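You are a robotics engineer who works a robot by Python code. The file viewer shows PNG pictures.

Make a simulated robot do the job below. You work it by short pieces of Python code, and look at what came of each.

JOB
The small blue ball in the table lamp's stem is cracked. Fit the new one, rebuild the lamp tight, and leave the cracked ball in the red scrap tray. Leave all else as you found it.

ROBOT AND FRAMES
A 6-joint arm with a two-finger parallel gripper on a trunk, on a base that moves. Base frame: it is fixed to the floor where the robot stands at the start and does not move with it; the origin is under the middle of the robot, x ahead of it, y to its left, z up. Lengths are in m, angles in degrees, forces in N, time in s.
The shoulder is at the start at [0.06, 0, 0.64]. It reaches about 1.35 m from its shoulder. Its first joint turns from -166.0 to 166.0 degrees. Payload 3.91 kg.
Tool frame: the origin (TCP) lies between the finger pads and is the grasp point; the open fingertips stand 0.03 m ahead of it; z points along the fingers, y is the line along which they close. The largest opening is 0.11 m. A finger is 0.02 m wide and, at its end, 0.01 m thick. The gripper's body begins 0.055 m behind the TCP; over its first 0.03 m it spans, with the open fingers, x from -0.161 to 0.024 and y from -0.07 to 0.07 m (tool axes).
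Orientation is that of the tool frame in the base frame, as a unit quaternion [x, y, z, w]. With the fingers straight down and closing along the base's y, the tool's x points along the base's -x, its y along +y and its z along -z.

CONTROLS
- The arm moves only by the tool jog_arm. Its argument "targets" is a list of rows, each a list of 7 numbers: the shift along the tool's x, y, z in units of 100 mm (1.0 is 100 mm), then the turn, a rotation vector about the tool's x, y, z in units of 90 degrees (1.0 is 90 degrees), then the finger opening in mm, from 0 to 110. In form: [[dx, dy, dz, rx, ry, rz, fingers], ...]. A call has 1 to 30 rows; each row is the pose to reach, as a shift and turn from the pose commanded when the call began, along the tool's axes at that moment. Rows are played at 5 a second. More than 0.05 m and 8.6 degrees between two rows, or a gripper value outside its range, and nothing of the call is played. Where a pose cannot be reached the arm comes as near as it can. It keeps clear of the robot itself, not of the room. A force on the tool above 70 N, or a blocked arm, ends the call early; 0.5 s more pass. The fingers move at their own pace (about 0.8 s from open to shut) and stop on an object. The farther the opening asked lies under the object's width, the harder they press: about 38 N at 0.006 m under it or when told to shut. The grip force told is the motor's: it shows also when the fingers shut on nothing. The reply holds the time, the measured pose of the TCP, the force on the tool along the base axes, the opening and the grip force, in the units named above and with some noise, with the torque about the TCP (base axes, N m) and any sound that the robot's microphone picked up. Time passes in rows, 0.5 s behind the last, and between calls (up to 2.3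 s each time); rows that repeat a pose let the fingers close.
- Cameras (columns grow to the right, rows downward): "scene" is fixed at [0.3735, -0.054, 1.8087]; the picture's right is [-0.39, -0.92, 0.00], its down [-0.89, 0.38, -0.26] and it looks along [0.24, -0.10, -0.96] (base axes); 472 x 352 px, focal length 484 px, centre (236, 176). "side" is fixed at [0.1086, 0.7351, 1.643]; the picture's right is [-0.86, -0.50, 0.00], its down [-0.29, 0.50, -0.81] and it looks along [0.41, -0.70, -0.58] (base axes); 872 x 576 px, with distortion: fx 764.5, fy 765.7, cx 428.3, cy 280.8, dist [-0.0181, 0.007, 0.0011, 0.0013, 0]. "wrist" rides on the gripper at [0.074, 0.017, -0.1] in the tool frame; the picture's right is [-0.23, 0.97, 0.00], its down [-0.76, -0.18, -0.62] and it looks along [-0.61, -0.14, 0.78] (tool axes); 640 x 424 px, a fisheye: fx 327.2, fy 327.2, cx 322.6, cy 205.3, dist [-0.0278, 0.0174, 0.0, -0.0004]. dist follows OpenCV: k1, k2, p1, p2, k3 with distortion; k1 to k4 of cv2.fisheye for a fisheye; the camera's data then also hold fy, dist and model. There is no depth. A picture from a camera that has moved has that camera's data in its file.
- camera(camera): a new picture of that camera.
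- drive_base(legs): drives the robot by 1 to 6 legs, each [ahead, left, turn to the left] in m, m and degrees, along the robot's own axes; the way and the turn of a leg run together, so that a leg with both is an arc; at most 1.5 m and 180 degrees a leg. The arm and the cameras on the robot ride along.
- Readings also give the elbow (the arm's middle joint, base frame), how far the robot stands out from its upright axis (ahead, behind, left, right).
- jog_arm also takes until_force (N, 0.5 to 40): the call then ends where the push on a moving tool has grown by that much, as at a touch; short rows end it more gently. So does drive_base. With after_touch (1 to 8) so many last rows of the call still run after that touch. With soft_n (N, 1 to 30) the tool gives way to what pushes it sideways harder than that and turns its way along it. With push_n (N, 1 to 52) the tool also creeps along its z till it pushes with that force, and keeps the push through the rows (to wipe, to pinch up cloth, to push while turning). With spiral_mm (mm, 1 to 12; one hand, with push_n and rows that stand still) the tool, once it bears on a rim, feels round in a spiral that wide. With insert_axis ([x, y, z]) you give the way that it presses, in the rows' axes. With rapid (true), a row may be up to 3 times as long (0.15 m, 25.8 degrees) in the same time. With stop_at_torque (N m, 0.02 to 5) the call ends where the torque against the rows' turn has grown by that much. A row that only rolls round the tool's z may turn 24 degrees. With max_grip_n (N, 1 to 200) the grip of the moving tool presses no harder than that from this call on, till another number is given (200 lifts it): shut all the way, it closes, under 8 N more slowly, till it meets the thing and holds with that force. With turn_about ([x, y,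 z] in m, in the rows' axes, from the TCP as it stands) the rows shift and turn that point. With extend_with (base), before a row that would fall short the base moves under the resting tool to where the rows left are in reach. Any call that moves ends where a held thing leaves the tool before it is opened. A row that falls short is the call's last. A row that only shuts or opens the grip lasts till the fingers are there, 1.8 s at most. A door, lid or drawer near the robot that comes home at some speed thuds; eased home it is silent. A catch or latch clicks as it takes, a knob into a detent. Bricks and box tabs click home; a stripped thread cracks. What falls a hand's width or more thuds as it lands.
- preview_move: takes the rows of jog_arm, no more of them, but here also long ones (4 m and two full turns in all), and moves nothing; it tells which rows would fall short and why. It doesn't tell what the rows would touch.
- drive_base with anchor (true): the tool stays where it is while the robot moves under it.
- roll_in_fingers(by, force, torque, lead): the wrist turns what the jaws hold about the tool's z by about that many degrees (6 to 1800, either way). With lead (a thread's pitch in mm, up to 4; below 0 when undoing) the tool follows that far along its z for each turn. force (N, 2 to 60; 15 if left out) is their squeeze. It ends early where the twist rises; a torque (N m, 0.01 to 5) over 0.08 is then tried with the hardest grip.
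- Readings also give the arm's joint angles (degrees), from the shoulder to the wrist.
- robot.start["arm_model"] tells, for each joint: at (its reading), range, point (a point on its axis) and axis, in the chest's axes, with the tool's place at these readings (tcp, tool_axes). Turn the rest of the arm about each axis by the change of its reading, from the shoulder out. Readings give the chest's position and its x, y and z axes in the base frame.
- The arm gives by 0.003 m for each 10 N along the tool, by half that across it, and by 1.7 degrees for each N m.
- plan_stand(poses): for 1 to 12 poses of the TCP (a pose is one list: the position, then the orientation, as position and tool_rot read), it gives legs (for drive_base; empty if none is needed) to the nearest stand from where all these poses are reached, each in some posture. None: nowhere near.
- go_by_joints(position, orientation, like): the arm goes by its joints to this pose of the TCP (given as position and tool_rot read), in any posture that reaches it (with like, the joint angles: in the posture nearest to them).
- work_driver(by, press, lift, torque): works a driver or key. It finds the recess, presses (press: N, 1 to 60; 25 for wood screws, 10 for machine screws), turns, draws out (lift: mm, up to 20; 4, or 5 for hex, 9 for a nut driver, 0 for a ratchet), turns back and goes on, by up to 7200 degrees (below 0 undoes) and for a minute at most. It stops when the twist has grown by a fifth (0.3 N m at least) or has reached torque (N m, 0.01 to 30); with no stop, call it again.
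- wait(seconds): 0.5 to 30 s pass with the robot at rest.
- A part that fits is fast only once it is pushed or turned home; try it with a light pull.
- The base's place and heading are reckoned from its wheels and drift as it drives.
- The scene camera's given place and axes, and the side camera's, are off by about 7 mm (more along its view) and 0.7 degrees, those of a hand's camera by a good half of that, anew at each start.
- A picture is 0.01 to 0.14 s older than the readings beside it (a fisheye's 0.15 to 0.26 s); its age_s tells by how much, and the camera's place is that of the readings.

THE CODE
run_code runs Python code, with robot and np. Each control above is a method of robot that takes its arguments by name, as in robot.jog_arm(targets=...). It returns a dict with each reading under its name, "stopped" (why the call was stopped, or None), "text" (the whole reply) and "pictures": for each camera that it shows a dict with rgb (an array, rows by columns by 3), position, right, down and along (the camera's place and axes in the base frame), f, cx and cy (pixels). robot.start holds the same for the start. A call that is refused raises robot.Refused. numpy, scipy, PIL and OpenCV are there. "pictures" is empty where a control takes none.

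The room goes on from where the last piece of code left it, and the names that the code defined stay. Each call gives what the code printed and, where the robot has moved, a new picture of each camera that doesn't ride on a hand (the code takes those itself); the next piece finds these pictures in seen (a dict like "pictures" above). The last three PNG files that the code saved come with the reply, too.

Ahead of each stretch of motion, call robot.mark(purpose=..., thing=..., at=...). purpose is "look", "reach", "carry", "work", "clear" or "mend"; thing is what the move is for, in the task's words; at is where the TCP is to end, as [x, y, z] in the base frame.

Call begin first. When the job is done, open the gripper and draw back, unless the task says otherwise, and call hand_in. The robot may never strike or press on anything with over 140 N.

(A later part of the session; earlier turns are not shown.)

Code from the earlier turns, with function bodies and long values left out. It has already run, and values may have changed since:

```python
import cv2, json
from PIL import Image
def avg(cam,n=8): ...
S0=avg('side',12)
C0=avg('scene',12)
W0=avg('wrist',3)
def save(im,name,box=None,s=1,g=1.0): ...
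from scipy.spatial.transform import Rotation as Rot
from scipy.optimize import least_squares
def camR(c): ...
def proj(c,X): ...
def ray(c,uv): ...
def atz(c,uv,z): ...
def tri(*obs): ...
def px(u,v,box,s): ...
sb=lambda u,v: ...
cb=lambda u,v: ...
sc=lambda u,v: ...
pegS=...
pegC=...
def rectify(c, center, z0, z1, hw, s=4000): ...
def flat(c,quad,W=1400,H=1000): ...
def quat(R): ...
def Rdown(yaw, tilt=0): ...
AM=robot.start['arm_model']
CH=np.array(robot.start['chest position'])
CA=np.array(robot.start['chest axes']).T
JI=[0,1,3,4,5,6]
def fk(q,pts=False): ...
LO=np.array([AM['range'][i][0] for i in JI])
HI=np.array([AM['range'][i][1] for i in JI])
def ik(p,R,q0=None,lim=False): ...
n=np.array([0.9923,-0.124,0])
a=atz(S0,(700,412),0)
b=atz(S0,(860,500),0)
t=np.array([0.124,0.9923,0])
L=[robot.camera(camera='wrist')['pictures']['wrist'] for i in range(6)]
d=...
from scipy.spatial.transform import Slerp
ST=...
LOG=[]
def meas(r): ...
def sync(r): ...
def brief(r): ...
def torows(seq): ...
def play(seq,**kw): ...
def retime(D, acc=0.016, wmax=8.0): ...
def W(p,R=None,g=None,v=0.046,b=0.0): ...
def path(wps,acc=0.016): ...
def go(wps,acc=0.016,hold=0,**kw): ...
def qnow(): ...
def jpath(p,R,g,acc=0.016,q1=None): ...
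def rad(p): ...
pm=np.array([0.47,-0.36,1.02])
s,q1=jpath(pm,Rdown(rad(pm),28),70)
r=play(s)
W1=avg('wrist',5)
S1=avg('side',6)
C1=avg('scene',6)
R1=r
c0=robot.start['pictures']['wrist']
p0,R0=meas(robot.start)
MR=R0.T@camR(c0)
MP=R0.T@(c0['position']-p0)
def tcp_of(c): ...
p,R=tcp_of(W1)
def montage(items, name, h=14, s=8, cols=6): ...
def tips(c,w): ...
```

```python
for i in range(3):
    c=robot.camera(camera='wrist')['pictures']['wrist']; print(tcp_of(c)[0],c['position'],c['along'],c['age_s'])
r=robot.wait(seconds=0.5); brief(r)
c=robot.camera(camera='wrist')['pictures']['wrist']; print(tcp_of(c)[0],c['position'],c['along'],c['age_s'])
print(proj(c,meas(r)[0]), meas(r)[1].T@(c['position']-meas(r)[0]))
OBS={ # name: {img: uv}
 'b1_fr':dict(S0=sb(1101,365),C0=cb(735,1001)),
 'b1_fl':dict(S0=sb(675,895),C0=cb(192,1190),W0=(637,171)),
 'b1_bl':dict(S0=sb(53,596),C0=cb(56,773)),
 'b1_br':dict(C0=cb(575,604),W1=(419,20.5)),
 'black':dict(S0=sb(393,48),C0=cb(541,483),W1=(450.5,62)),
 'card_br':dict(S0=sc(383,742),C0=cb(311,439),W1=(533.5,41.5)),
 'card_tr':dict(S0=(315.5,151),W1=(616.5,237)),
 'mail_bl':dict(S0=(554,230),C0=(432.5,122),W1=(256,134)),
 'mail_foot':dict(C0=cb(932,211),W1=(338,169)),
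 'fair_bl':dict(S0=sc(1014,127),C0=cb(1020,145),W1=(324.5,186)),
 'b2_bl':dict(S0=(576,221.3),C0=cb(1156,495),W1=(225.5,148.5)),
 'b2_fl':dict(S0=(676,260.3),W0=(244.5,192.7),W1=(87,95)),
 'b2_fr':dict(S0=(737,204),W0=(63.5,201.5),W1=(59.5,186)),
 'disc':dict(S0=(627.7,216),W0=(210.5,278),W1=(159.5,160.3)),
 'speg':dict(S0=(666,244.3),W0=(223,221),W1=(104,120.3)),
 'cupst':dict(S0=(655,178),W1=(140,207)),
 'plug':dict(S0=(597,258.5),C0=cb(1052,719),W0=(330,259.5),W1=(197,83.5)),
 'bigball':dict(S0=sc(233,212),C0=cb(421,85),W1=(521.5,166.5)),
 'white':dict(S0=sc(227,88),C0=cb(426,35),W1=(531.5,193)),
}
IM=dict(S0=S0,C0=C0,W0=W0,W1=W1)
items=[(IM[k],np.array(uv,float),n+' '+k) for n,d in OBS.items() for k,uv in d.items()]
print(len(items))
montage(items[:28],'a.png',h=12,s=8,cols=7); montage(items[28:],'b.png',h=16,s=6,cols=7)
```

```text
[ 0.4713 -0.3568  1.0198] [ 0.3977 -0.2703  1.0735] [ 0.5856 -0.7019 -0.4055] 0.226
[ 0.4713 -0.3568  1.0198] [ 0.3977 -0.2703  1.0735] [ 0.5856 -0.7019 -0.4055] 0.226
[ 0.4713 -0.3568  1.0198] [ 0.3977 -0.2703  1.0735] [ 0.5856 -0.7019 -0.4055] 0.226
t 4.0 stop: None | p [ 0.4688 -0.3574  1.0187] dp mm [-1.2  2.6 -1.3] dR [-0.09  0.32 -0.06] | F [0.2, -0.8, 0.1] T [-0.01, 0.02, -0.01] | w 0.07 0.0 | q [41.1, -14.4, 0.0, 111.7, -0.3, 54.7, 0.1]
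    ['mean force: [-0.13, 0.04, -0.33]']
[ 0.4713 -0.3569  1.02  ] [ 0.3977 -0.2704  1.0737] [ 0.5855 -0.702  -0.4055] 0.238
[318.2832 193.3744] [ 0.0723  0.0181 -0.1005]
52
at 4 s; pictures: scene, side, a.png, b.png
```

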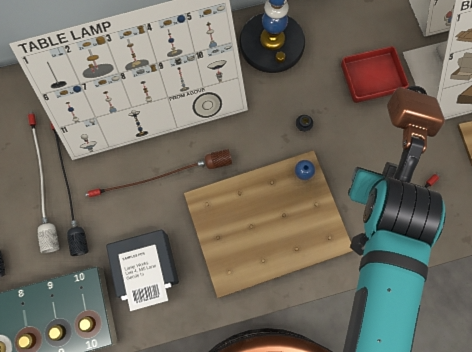

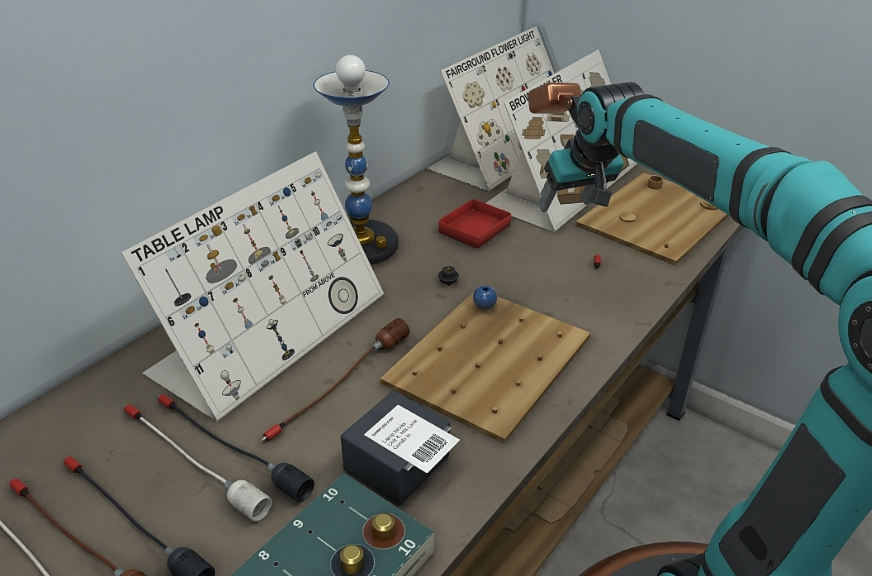

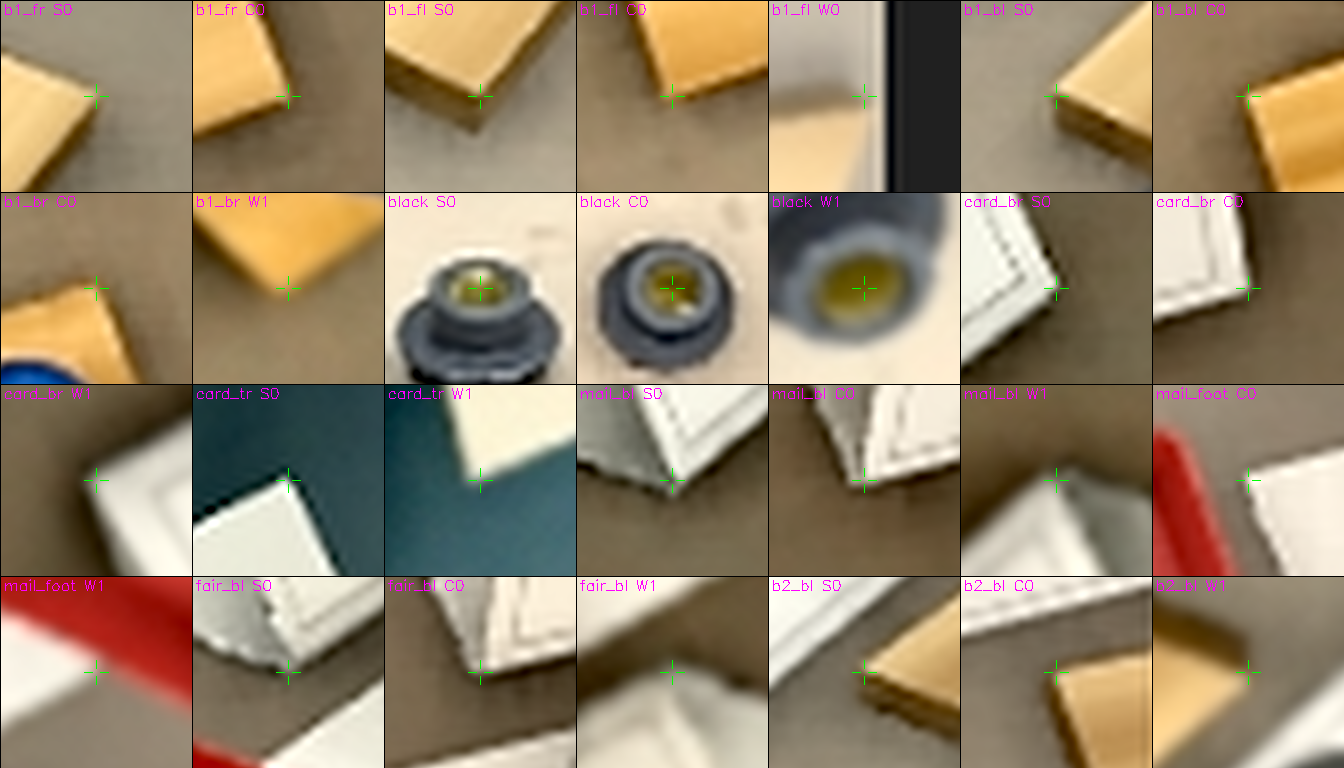

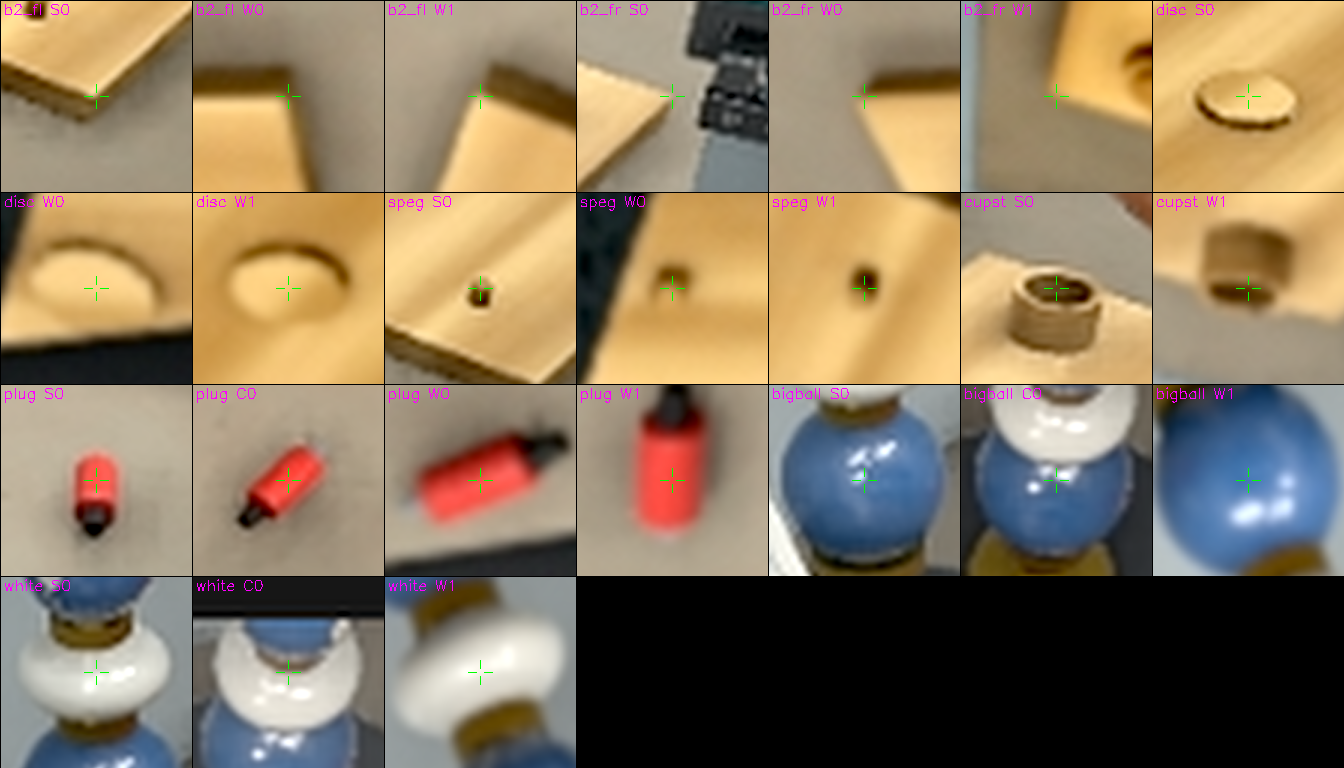

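```python
def fix(n,k,du,dv): OBS[n][k]=np.array(OBS[n][k],float)+[du,dv]
fix('b1_fl','W0',0.7,0.5); fix('b1_br','W1',-0.7,0.7); fix('b1_br','C0',0.3,-0.3); fix('b1_bl','C0',-0.4,0.3); fix('card_br','W1',-0.7,-0.7); fix('card_tr','W1',-1.2,0.7); fix('card_tr','S0',0.2,-0.4)
fix('b2_fl','W1',-0.3,0.2); fix('b2_fr','W1',-0.7,0.3); fix('b2_fr','W0',-0.7,0.2); fix('disc','W0',-0.5,-0.4); fix('disc','W1',-0.4,-0.3); fix('cupst','W1',-0.8,0.7); fix('cupst','S0',0.2,0.2)
fix('plug','S0',0,1); fix('plug','W0',-0.5,-0.4); fix('plug','W1',-0.2,-1.4); fix('bigball','S0',-0.3,0); fix('white','S0',-0.3,-0.3); fix('black','W1',-0.7,-0.2); fix('speg','S0',0,-0.3)
del OBS['fair_bl'], OBS['mail_foot']
for i,(a,b) in enumerate(zip(pegS,pegC)):
    if a: OBS['peg%d'%i]=dict(S0=sb(*a),C0=cb(*b))
OBS['ball']=dict(S0=sb(576,185),C0=cb(540,680))
OBS['step']=dict(S0=(711,201.5),W0=(91.5,225.5),W1=(79.5,185))
TIP={}
for k,w,dd in (('W0',.1101,[(-1,1.5),(-2.4,0),(3.6,1.3),(3.4,-0.3)]),('W1',.07,[(-1,1.7),(-2,-0.7),(3.7,0.3),(3.4,0.5)])):
    TIP[k]=(w,[proj(IM[k],X)+d for X,d in zip(tips(IM[k],w),dd)])
def adj(c,x):
    d=dict(c); R=camR(c); d['position']=c['position']+R@x[:3]; R=R@Rot.from_rotvec(x[3:]).as_matrix()
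    d['right'],d['down'],d['along']=R.T; return d
GROUPS=dict(pegs=['peg%d'%i for i in range(12) if i!=3], boards=['b1_fr','b1_fl','b1_bl','b1_br','b2_bl','b2_fl','b2_fr'])
EXTRA=[]
def BA(verbose=True):
    global CAL,PT
    names=list(OBS); wk=[k for k in IM if k[0]=='W']
    X0=np.array([tri(*[(IM[k],uv) for k,uv in OBS[n].items()])[0] for n in names])
    def unpack(x):
        cal=dict(S=x[0:6],C=x[6:12],W=x[12:18],f=x[18:21]); o=21
        per={k:x[o+6*i:o+6*i+6] for i,k in enumerate(wk)}; o+=6*len(wk)
        return cal,per,dict(zip(names,x[o:].reshape(-1,3)))
    def res(x,show=False):
        cal,per,pt=unpack(x); cams={k:adj(c,cal[k[0]]+(per[k] if k in per else 0)) for k,c in IM.items()}
        r=[]
        for k in cams:
            ns=[n for n in names if k in OBS[n]]
            if not ns: continue
            e=np.atleast_2d(proj(cams[k],np.array([pt[n] for n in ns])))-np.array([OBS[n][k] for n in ns],float)
            r.append(e.ravel()/(0.6 if k[0]=='W' else 0.35))
            if show: print(k,'rms',np.round(np.sqrt((e**2).mean()),2),[(n,np.round(a,1).tolist()) for n,a in zip(ns,e) if np.abs(a).max()>0.9])
        for k,(w,uvs) in TIP.items():
            p,R=tcp_of(IM[k]); f=cal['f']
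            X=[p+R@np.array([xx*(0.01+f[0]),y*(w/2+f[1]),0.03+f[2]]) for y in(-1,1) for xx in (1,-1)]
            r.append((proj(adj(IM[k],cal['W']),X)-uvs).ravel()/0.6)
        for k,(a,b) in dict(S=(.007,.7),C=(.007,.7),W=(.004,.4)).items(): r.append(cal[k]/np.r_[a*.7,a*.7,a*1.3,[np.radians(b*.7)]*3])
        r.append(cal['f']/[.001,.002,.001])
        for k in per: r.append(per[k]/np.r_[[.0007]*3,[np.radians(.1)]*3])
        for g in GROUPS.values():
            z=np.array([pt[n][2] for n in g]); r.append((z-z.mean())/0.0005)
        r.append((pt['bigball'][:2]-pt['white'][:2])/0.0005)
        for f in EXTRA: r.append(np.atleast_1d(f(cal,pt)))
        return np.concatenate(r)
    x0=np.r_[np.zeros(21+6*len(wk)),X0.ravel()]
    s=least_squares(res,x0,loss='soft_l1',f_scale=2,x_scale=0.001)
    CAL,per,PT=unpack(s.x); cov=np.linalg.inv(s.jac.T@s.jac); sd=np.sqrt(np.diag(cov))[21+6*len(wk):].reshape(-1,3)
    if verbose:
        res(s.x,True)
        for k in 'SCW': print(k,CAL[k][:3]*1000,np.degrees(CAL[k][3:]))
        print(CAL['f'])
        for n,e in zip(names,sd): print(n,PT[n],np.round(e*1000,1))
BA()
```

```text
S0 rms 0.15 []
C0 rms 0.17 []
W0 rms 0.28 []
W1 rms 0.34 [('b2_fr', [-0.0, -1.2])]
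S [ 1.3058  2.436  -2.9164] [0.0558 0.1034 0.1277]
C [-1.3159 -1.0991 -8.6203] [ 0.0914 -0.2954 -0.0536]
W [-1.2039 -0.3711  0.4567] [-0.0729  0.2948 -0.06  ]
[-0.0004  0.0011 -0.0002]
b1_fr [ 0.3902 -0.3282  0.7713] [1.4 1.4 2. ]
b1_fl [ 0.4127 -0.0217  0.771 ] [1.7 1.8 2. ]
b1_bl [ 0.6496 -0.0373  0.7714] [2.2 1.9 2. ]
b1_br [ 0.628  -0.3461  0.7715] [1.9 1.4 2. ]
black [ 0.6957 -0.3546  0.7879] [2.2 1.5 2.2]
card_br [ 0.7799 -0.2484  0.7656] [2.5 1.7 2.3]
card_tr [ 0.9271 -0.2643  1.0259] [3.  1.9 2. ]
mail_bl [ 0.5839 -0.6316  0.7654] [1.9 2.4 2.7]
b2_bl [ 0.5544 -0.6817  0.7711] [1.8 2.1 2. ]
b2_fl [ 0.3204 -0.6378  0.7715] [1.3 1.4 2. ]
b2_fr [ 0.2622 -0.9413  0.7713] [1.6 3.  2.1]
disc [ 0.4599 -0.7546  0.7745] [1.7 2.2 2.4]
speg [ 0.3533 -0.6799  0.7763] [1.4 1.7 2.1]
cupst [ 0.4517 -0.9237  0.7941] [ 2.7 12.2  6.4]
plug [ 0.4618 -0.5636  0.7682] [1.4 1.4 2.1]
bigball [ 0.9166 -0.3718  0.8615] [2.9 1.8 2.3]
white [ 0.9165 -0.3717  0.9098] [2.9 1.8 2.1]
peg0 [ 0.6055 -0.0756  0.7773] [2.  1.8 2.1]
peg1 [ 0.6007 -0.1512  0.7772] [2.  1.7 2.1]
peg2 [ 0.5951 -0.2268  0.7776] [1.9 1.6 2.1]
peg4 [ 0.5284 -0.0698  0.7774] [1.8 1.8 2.1]
peg5 [ 0.523  -0.1457  0.7775] [1.7 1.6 2.1]
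peg6 [ 0.5176 -0.2213  0.7774] [1.7 1.5 2.1]
peg7 [ 0.5116 -0.2963  0.7774] [1.6 1.5 2.1]
peg8 [ 0.4516 -0.0647  0.7776] [1.7 1.8 2.1]
peg9 [ 0.4454 -0.1396  0.7774] [1.6 1.6 2.1]
peg10 [ 0.4401 -0.2156  0.7772] [1.5 1.5 2.1]
peg11 [ 0.4344 -0.2909  0.7775] [1.5 1.4 2.1]
ball [ 0.589  -0.3026  0.794 ] [1.8 1.6 2.3]
step [ 0.3141 -0.9054  0.7785] [1.7 3.7 2.8]
at 4 s; pictures: none, as the robot has not moved
```

```python
def cal(c,k): return adj(c,CAL[k])
L0=np.array([0.9166,-0.3718,0])
h0=rad(L0); e0=np.array([np.cos(np.radians(h0)),np.sin(np.radians(h0)),0]); Z=np.array([0,0,1.])
pp=L0-e0*0.085+Z*1.027
s,q1=jpath(pp,Rdown(h0,90),60,q1=[23,15,100,0,-25,0]); print(len(s),q1); print(np.array([np.r_[x[0],np.degrees(np.arccos(-x[1][2,2]))] for x in s]))
print(robot.preview_move(targets=torows(s))['text'])
r=play(s)
W2=avg('wrist',5); S2=avg('side',6); C2=avg('scene',6)
def both(c):
    p,R=tcp_of(c); print('cam tcp',p,'dp',np.round((p-ST['p'])*1000,1),'dR',np.round(np.degrees(Rot.from_matrix(R@ST['R'].T).as_rotvec()),2))
both(W2)
save(W2,'a.png',None,2)
Image.fromarray(rectify(cal(W2,'W'),L0[:2],0.96,1.18,0.09,5000)).save('b.png')
Image.fromarray(rectify(cal(S0,'S'),L0[:2],0.96,1.18,0.09,5000)).save('c.png')
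```

```text
12 [ 23.4873   8.1632 107.291   -0.0621 -25.4476   0.0523]
[[ 0.4771 -0.3624  1.0195 29.0412]
 [ 0.4979 -0.3689  1.0183 32.0745]
 [ 0.5332 -0.3782  1.0169 37.251 ]
 [ 0.5764 -0.3863  1.0163 43.643 ]
 [ 0.6202 -0.3907  1.0166 50.2534]
 [ 0.6641 -0.3912  1.0178 57.1208]
 [ 0.7079 -0.3871  1.0197 64.2945]
 [ 0.7498 -0.3784  1.022  71.6466]
 [ 0.7884 -0.3652  1.0243 78.9968]
 [ 0.8174 -0.3511  1.026  85.1045]
 [ 0.8334 -0.3415  1.0268 88.7452]
 [ 0.8386 -0.338   1.027  90.    ]]
every row is in reach
t 6.8 stop: None | p [ 0.8347 -0.3377  1.0258] dp mm [-3.9  0.3 -1.2] dR [-0.01  0.33 -0.13] | F [-0.2, -0.5, 0.7] T [0.03, -0.01, -0.05] | w 0.0598 0.1 | q [23.6, 7.4, 0.0, 107.8, -0.5, -25.2, 0.3]
    ["joints allow a turn about the tool's z of: [170.0, -170.0]"]
cam tcp [ 0.8372 -0.3372  1.0263] dp [-1.5  0.7 -0.7] dR [-0.06  0.24 -0.02]
at 7 s; pictures: scene, side, a.png, b.png, c.png
```

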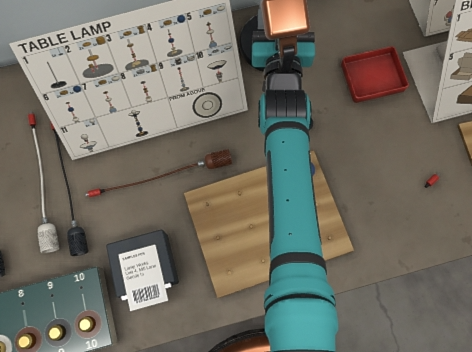

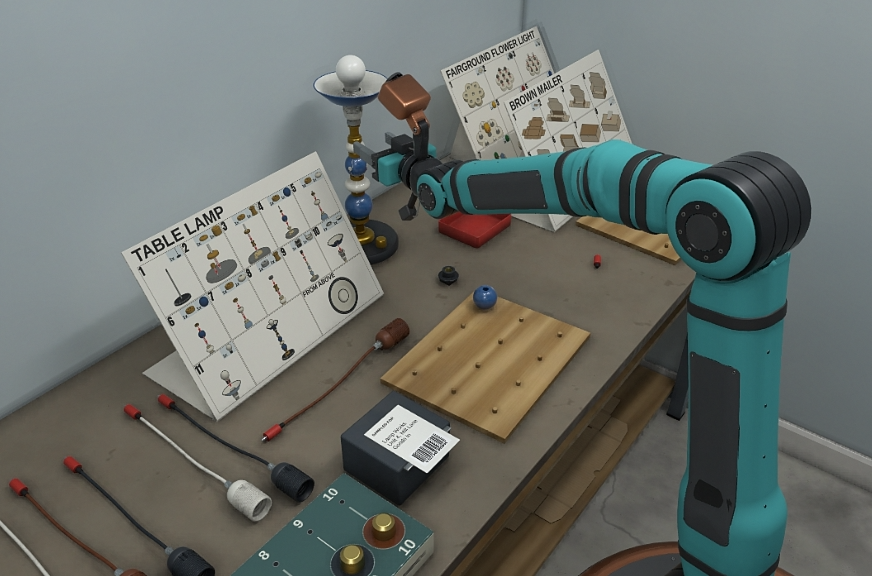

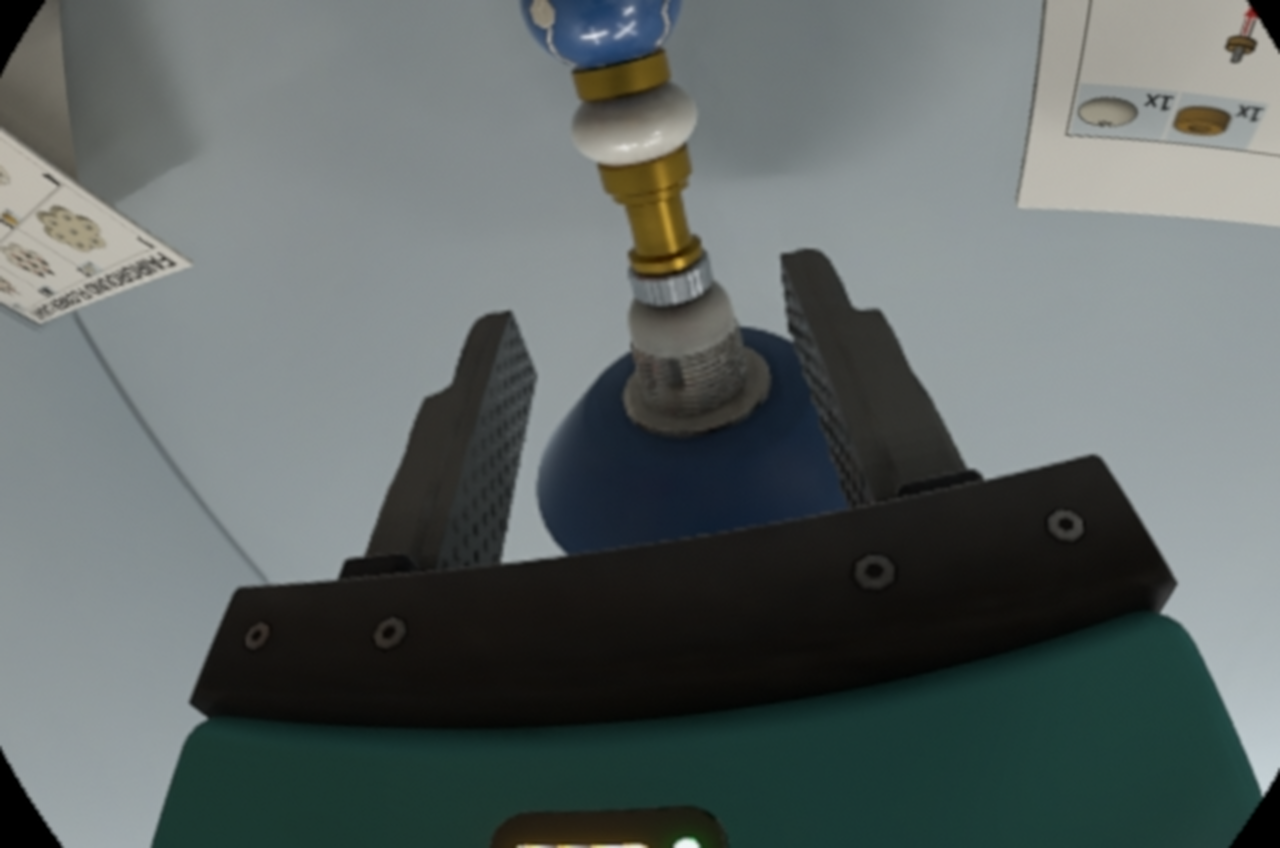

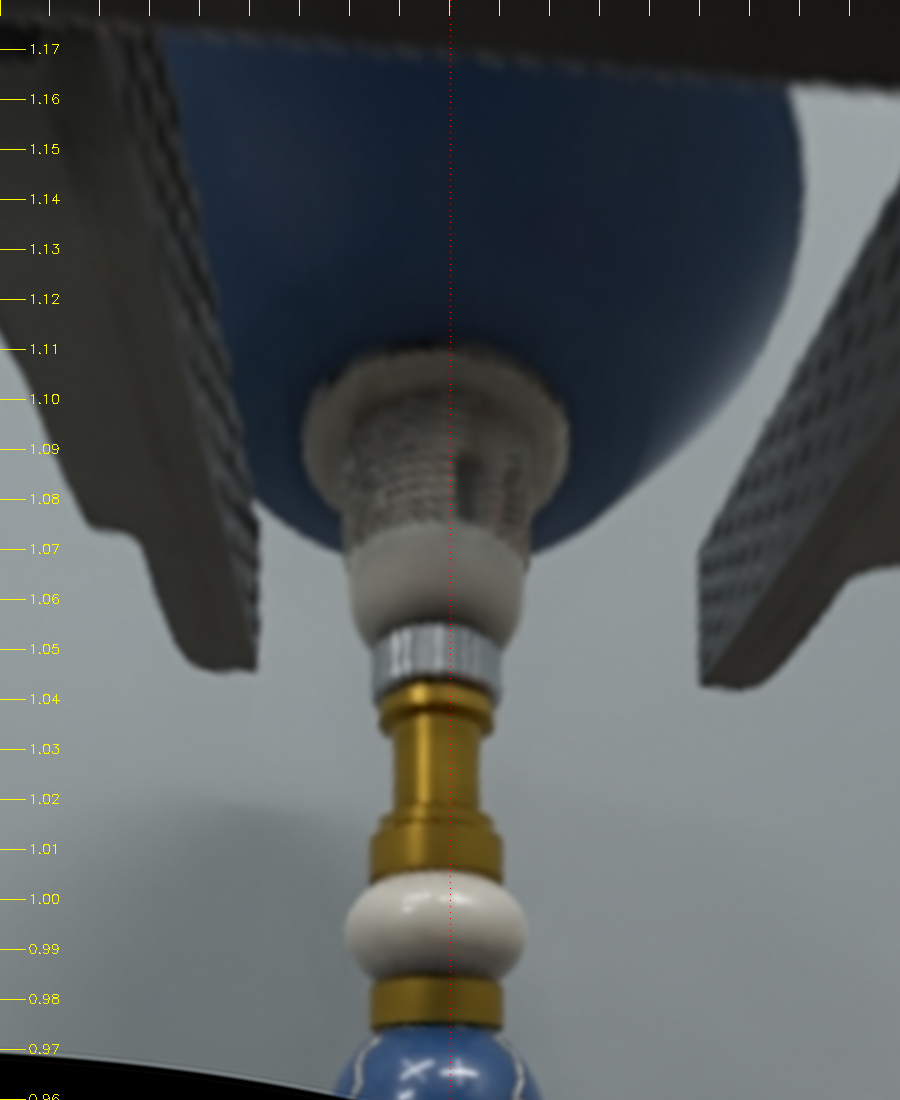

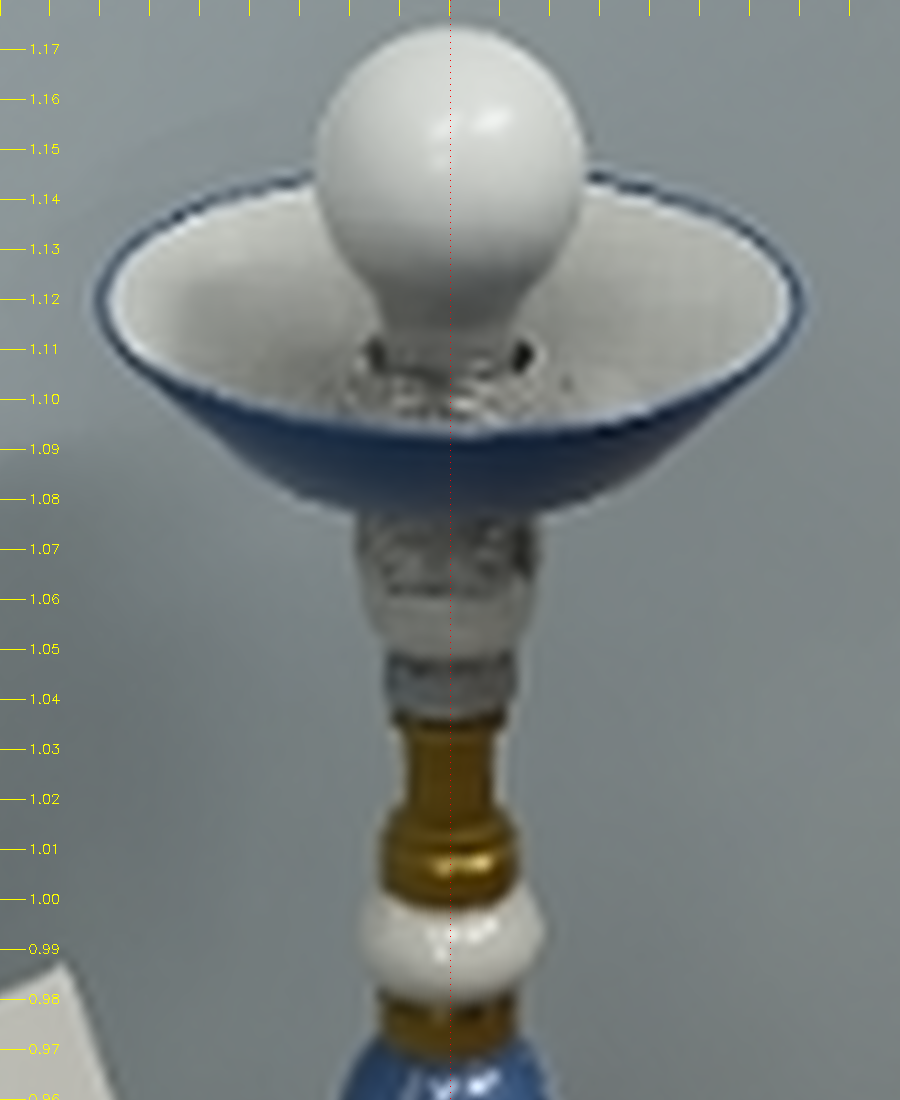

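```python
lf=np.array([-e0[1],e0[0],0])
L0=L0+lf*0.0027
off=tcp_of(W2)[0]-ST['p']
pg=L0-e0*0.012+Z*1.025-off
robot.mark(purpose='reach',thing='table lamp',at=pg.tolist())
r=go([W(ST['p']+lf*0.0027+e0*0.03+Z*(pg[2]-ST['p'][2]),g=50,b=0.01),W(pg,v=0.025)])
W3=avg('wrist',4); S3=avg('side',6); both(W3)
save(W3,'a.png',(180,40,480,300),4)
save(S3,'b.png',(300,40,460,220),6,0.8)
```

```text
t 8.9 stop: None | p [ 0.9074 -0.3637  1.0246] dp mm [-0.7  1.6 -1.1] dR [0.08 0.4  0.13] | F [-0.2, 0.5, -0.7] T [0.01, -0.04, -0.01] | w 0.05 0.0 | q [23.3, 14.4, 0.0, 98.8, 0.3, -23.1, -0.4]
    ["joints allow a turn about the tool's z of: [170.0, -170.0]"]
cam tcp [ 0.9086 -0.3634  1.025 ] dp [ 0.5  1.9 -0.7] dR [ 0.04  0.2  -0.02]
at 9 s; pictures: scene, side, a.png, b.png
```

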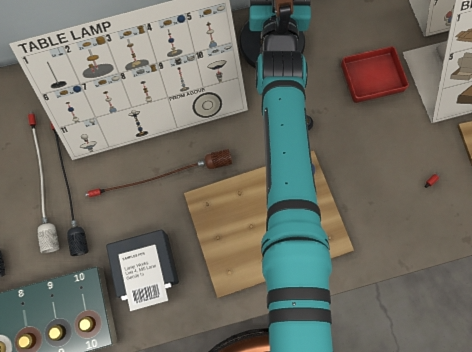

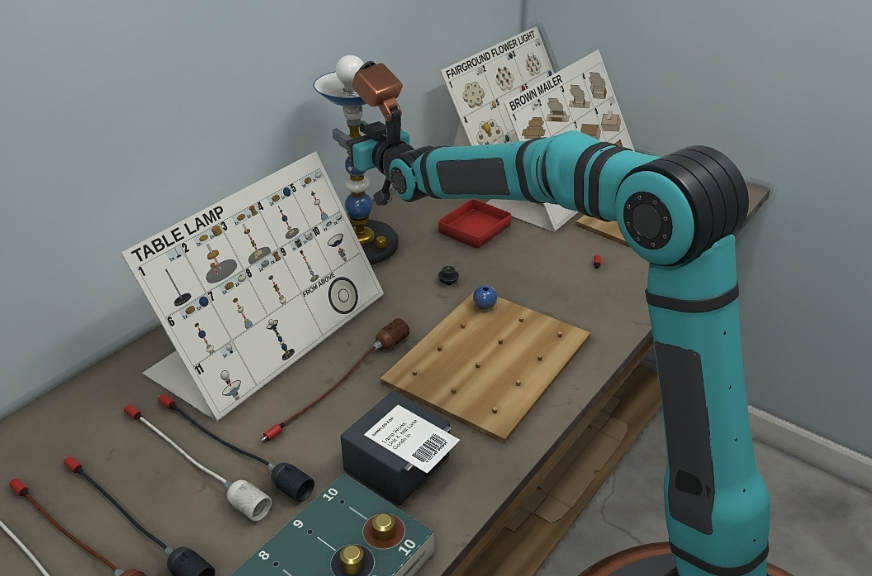

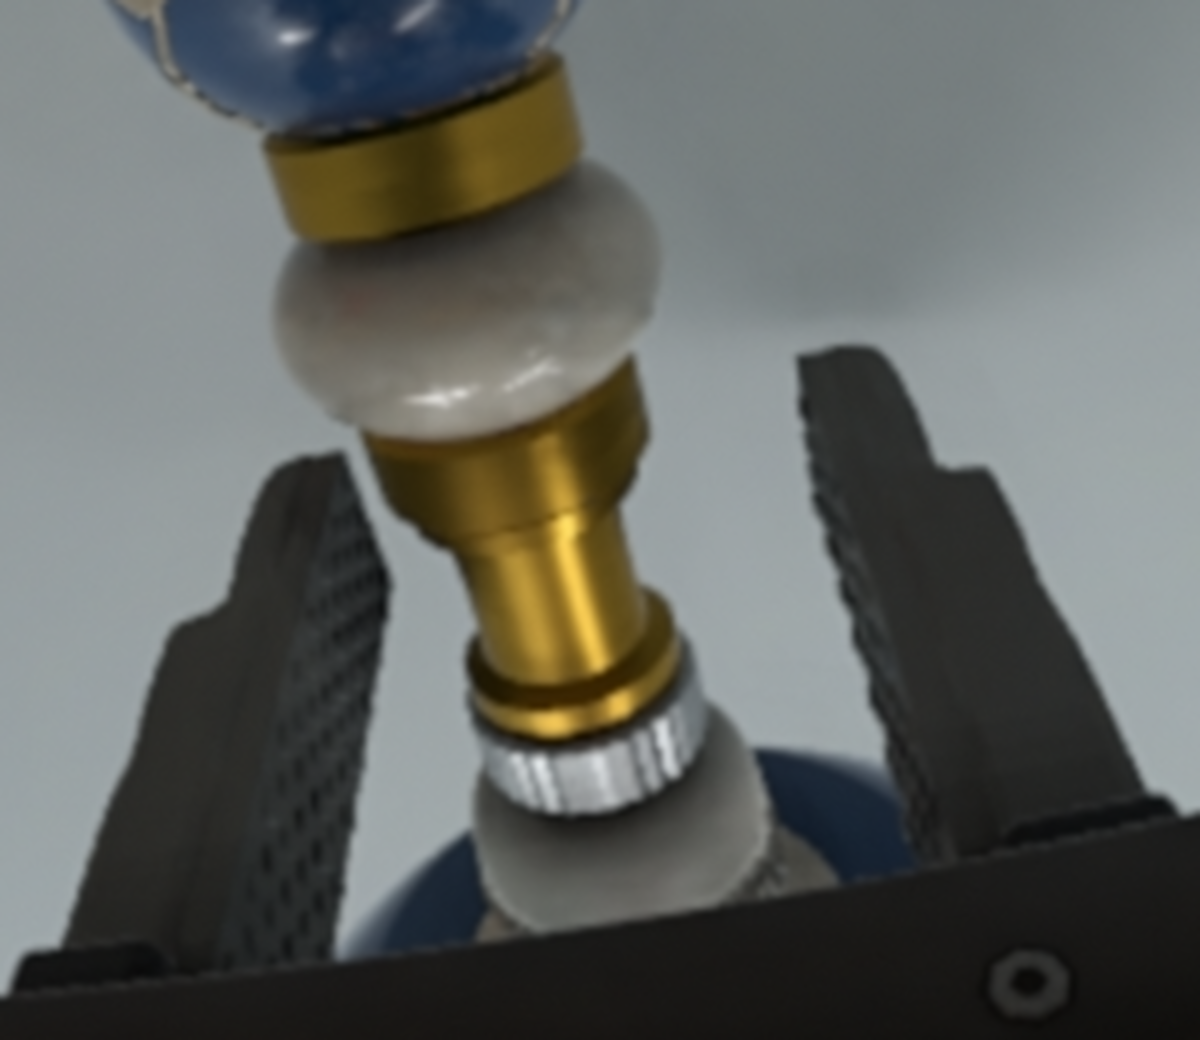

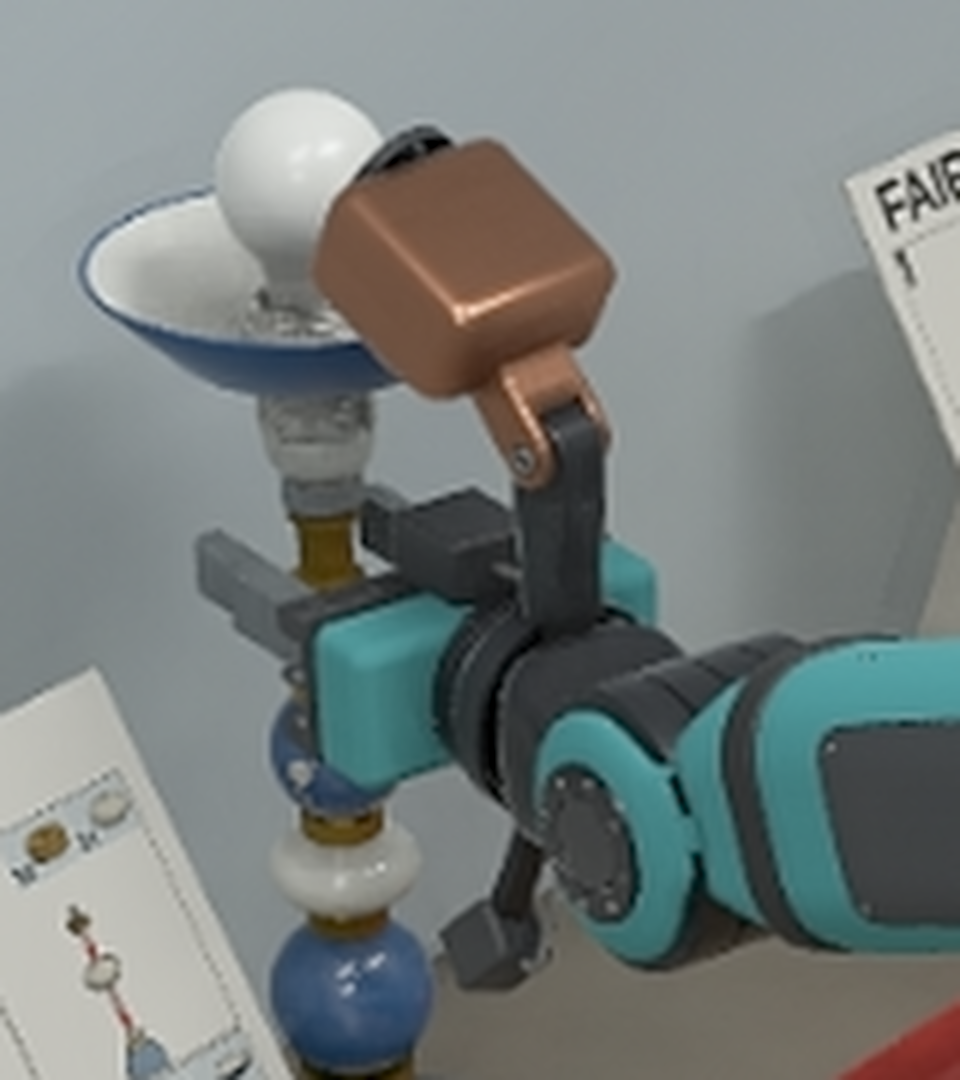

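```python
a=rectify(cal(W3,'W'),L0[:2],0.955,1.075,0.04,8000); b=rectify(cal(W2,'W'),L0[:2],0.955,1.075,0.04,8000)
Image.fromarray(np.hstack([a,b])).save('a.png')
p,R=tcp_of(W3); print(R.T@(L0+Z*1.025-p))
```

```text
[-0.0001 -0.0018  0.0107]
at 9 s; pictures: a.png
```

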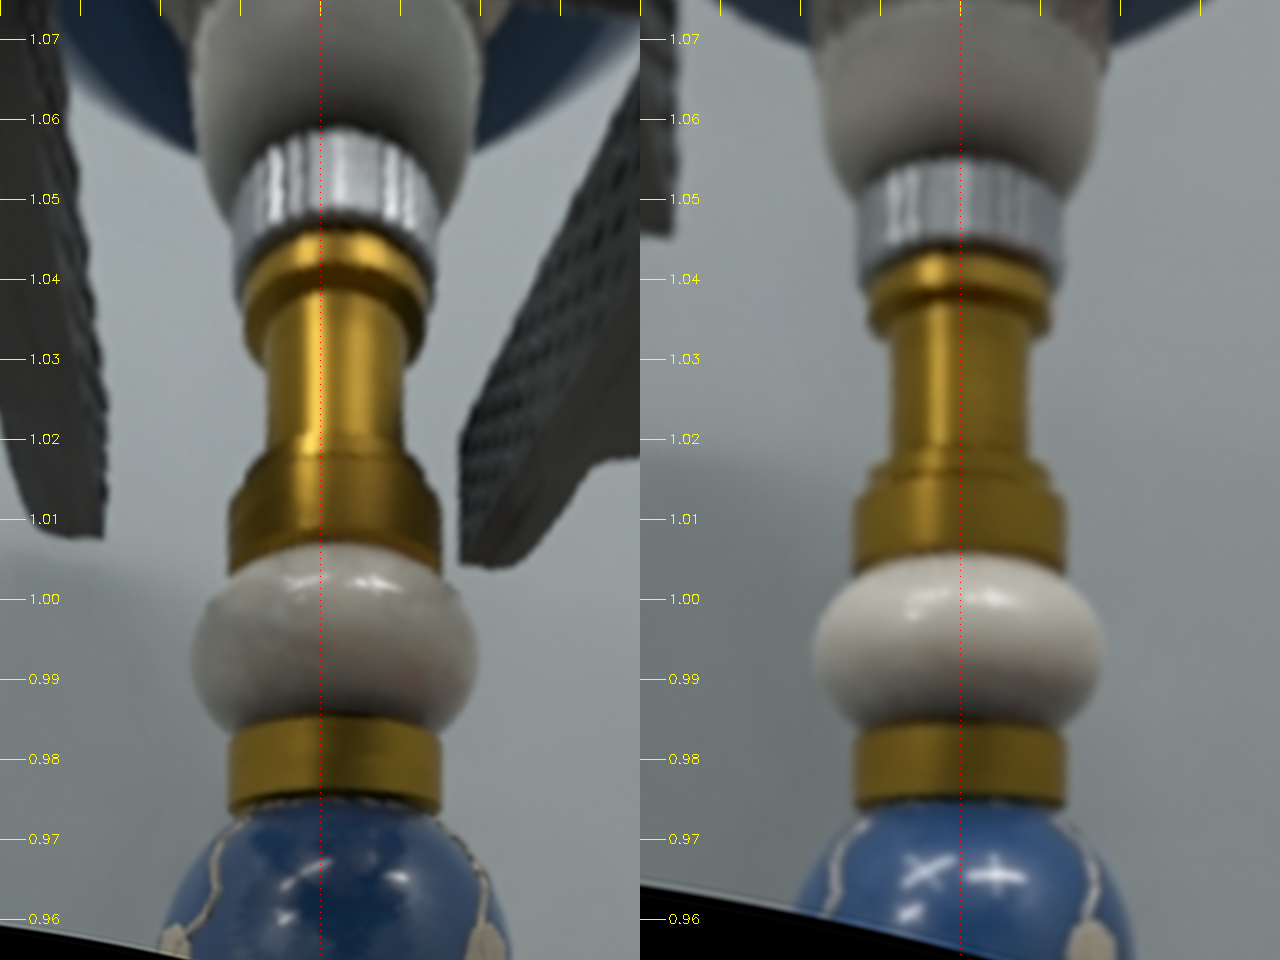

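```python
def strip(c,center,z0,z1,hw,s=10000):
    d=np.array(center[:2])-c['position'][:2]; d/=np.linalg.norm(d); r=np.array([d[1],-d[0]])
    zs=np.arange(z0,z1,0.0003); us=np.arange(-hw,hw,1/s); U,Zz=np.meshgrid(us,zs)
    X=np.stack([center[0]+U*r[0],center[1]+U*r[1],Zz],-1).reshape(-1,3)
    uv=proj(c,X).reshape(U.shape+(2,)).astype(np.float32)
    return us,cv2.remap(np.asarray(c['rgb'],np.float32),uv[...,0],uv[...,1],cv2.INTER_CUBIC).mean(0),np.r_[r,0],np.r_[d,0]
def sil(c,center,z0,z1,rr,tol=0.005):
    us,v,r,d=strip(c,center,z0,z1,rr+tol+0.002)
    g=np.linalg.norm(np.gradient(cv2.GaussianBlur(v[None],(0,0),2)[0],axis=0),axis=1)
    e=[us[np.argmax(g*(np.abs(us-sg*rr)<tol))] for sg in(-1,1)]
    return np.array([center[0],center[1],0])+r*(e[0]+e[1])/2,e[1]-e[0]
def intool(c,X): p,R=tcp_of(c); return R.T@(np.array(X)-p)
for c in (W2,W3):
    X,w=sil(cal(c,'W'),L0,0.976,0.981,0.013); print(X,w,intool(c,X+Z*1.025))
r=go([W(ST['p']-lf*0.0037,v=0.01)])
W4=avg('wrist',4); both(W4)
X,w=sil(cal(W4,'W'),L0,0.976,0.981,0.013); print(X,w,intool(W4,X+Z*1.025))
```

```text
[ 0.9177 -0.3693  0.    ] 0.02649999999999984 [0.001  0.0027 0.0866]
[ 0.9167 -0.3709  0.    ] 0.02669999999999984 [-0.0001 -0.0037  0.0104]
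t 9.7 stop: None | p [ 0.904  -0.3674  1.0243] dp mm [-2.7  1.3 -1.4] dR [0.08 0.4  0.13] | F [-0.6, 0.6, -0.9] T [0.05, -0.01, 0.0] | w 0.05 0.1 | q [23.5, 14.3, 0.0, 98.9, -0.4, -23.1, 0.3]
    ["joints allow a turn about the tool's z of: [170.0, -170.0]"]
cam tcp [ 0.9042 -0.3675  1.0257] dp [-2.5  1.2  0. ] dR [ 0.    0.2  -0.07]
[ 0.9155 -0.3732  0.    ] 0.027099999999999836 [ 0.0007 -0.0007  0.0127]
at 10 s; pictures: scene, side
```

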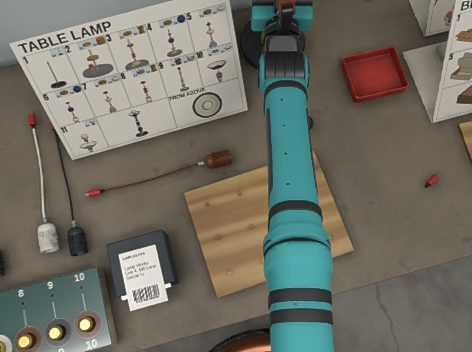

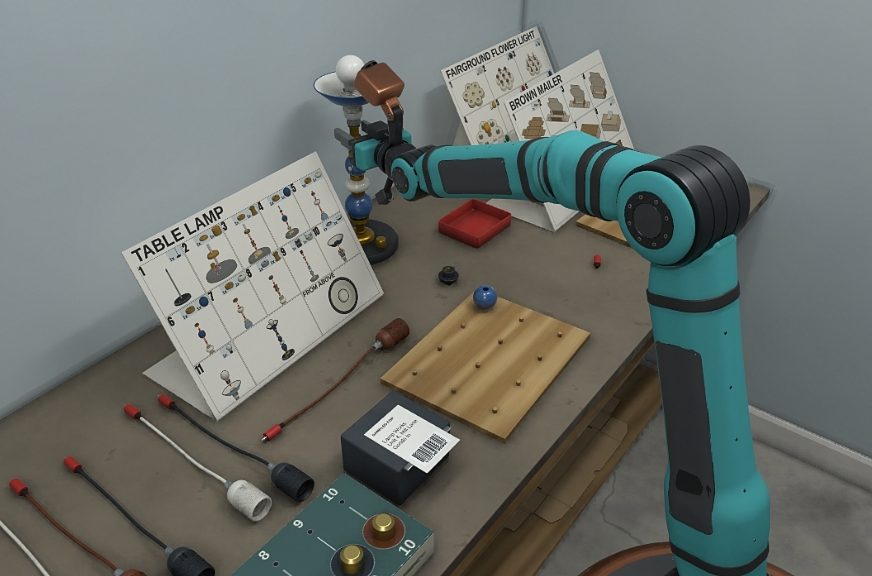

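```python
OFF=np.array([-0.0014,0.0016,-0.0008]); ST['p']=ST['p']+OFF
def grip(g,**kw): return play([(ST['p'],ST['R'],g)],**kw)
def wpic(n=4):
    c=avg('wrist',n); c['rep']=tcp_of(c); R=ST['R']@MR; c['position']=ST['p']+ST['R']@MP; c['right'],c['down'],c['along']=R.T; return c
HOME=dict(p=ST['p'].copy(),R=ST['R'].copy())
r=grip(0)
W5=wpic()
robot.mark(purpose='carry',thing='table lamp',at=[0.561,-0.447,1.025])
r=go([W(ST['p']+Z*0.014,v=0.005)],hold=2,until_force=40)
W6=wpic(); S6=avg('side',4)
Image.fromarray(np.hstack([np.clip(w['rgb'][0:300,180:480],0,255).astype(np.uint8) for w in (W5,W6)])).resize((1500,750),Image.LANCZOS).save('a.png')
save(S6,'b.png',(300,40,460,290),4,0.8)
```

```text
t 10.5 stop: None | p [ 0.9039 -0.3678  1.0244] dp mm [-1.4 -0.7 -0.5] dR [ 0.07  0.32 -0.05] | F [-0.4, -2.8, 0.3] T [-0.01, 0.0, -0.04] | w 0.0221 37.9 | q [23.5, 14.3, 0.0, 98.9, -0.1, -23.1, 0.0]
    ['mean force: [-1.18, -0.76, 0.03]', "joints allow a turn about the tool's z of: [170.0, -170.0]"]
t 12.4 stop: None | p [ 0.9045 -0.3668  1.0381] dp mm [-0.8  0.3 -0.8] dR [0.27 0.52 0.13] | F [0.6, -0.2, -28.5] T [0.15, 0.33, -0.04] | w 0.0165 38.0 | q [23.5, 13.6, 0.0, 98.1, -0.3, -21.5, 0.3]
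    ['mean force: [0.17, -0.16, -29.34]', "joints allow a turn about the tool's z of: [170.0, -170.0]"]
at 13 s; pictures: scene, side, a.png, b.png
```

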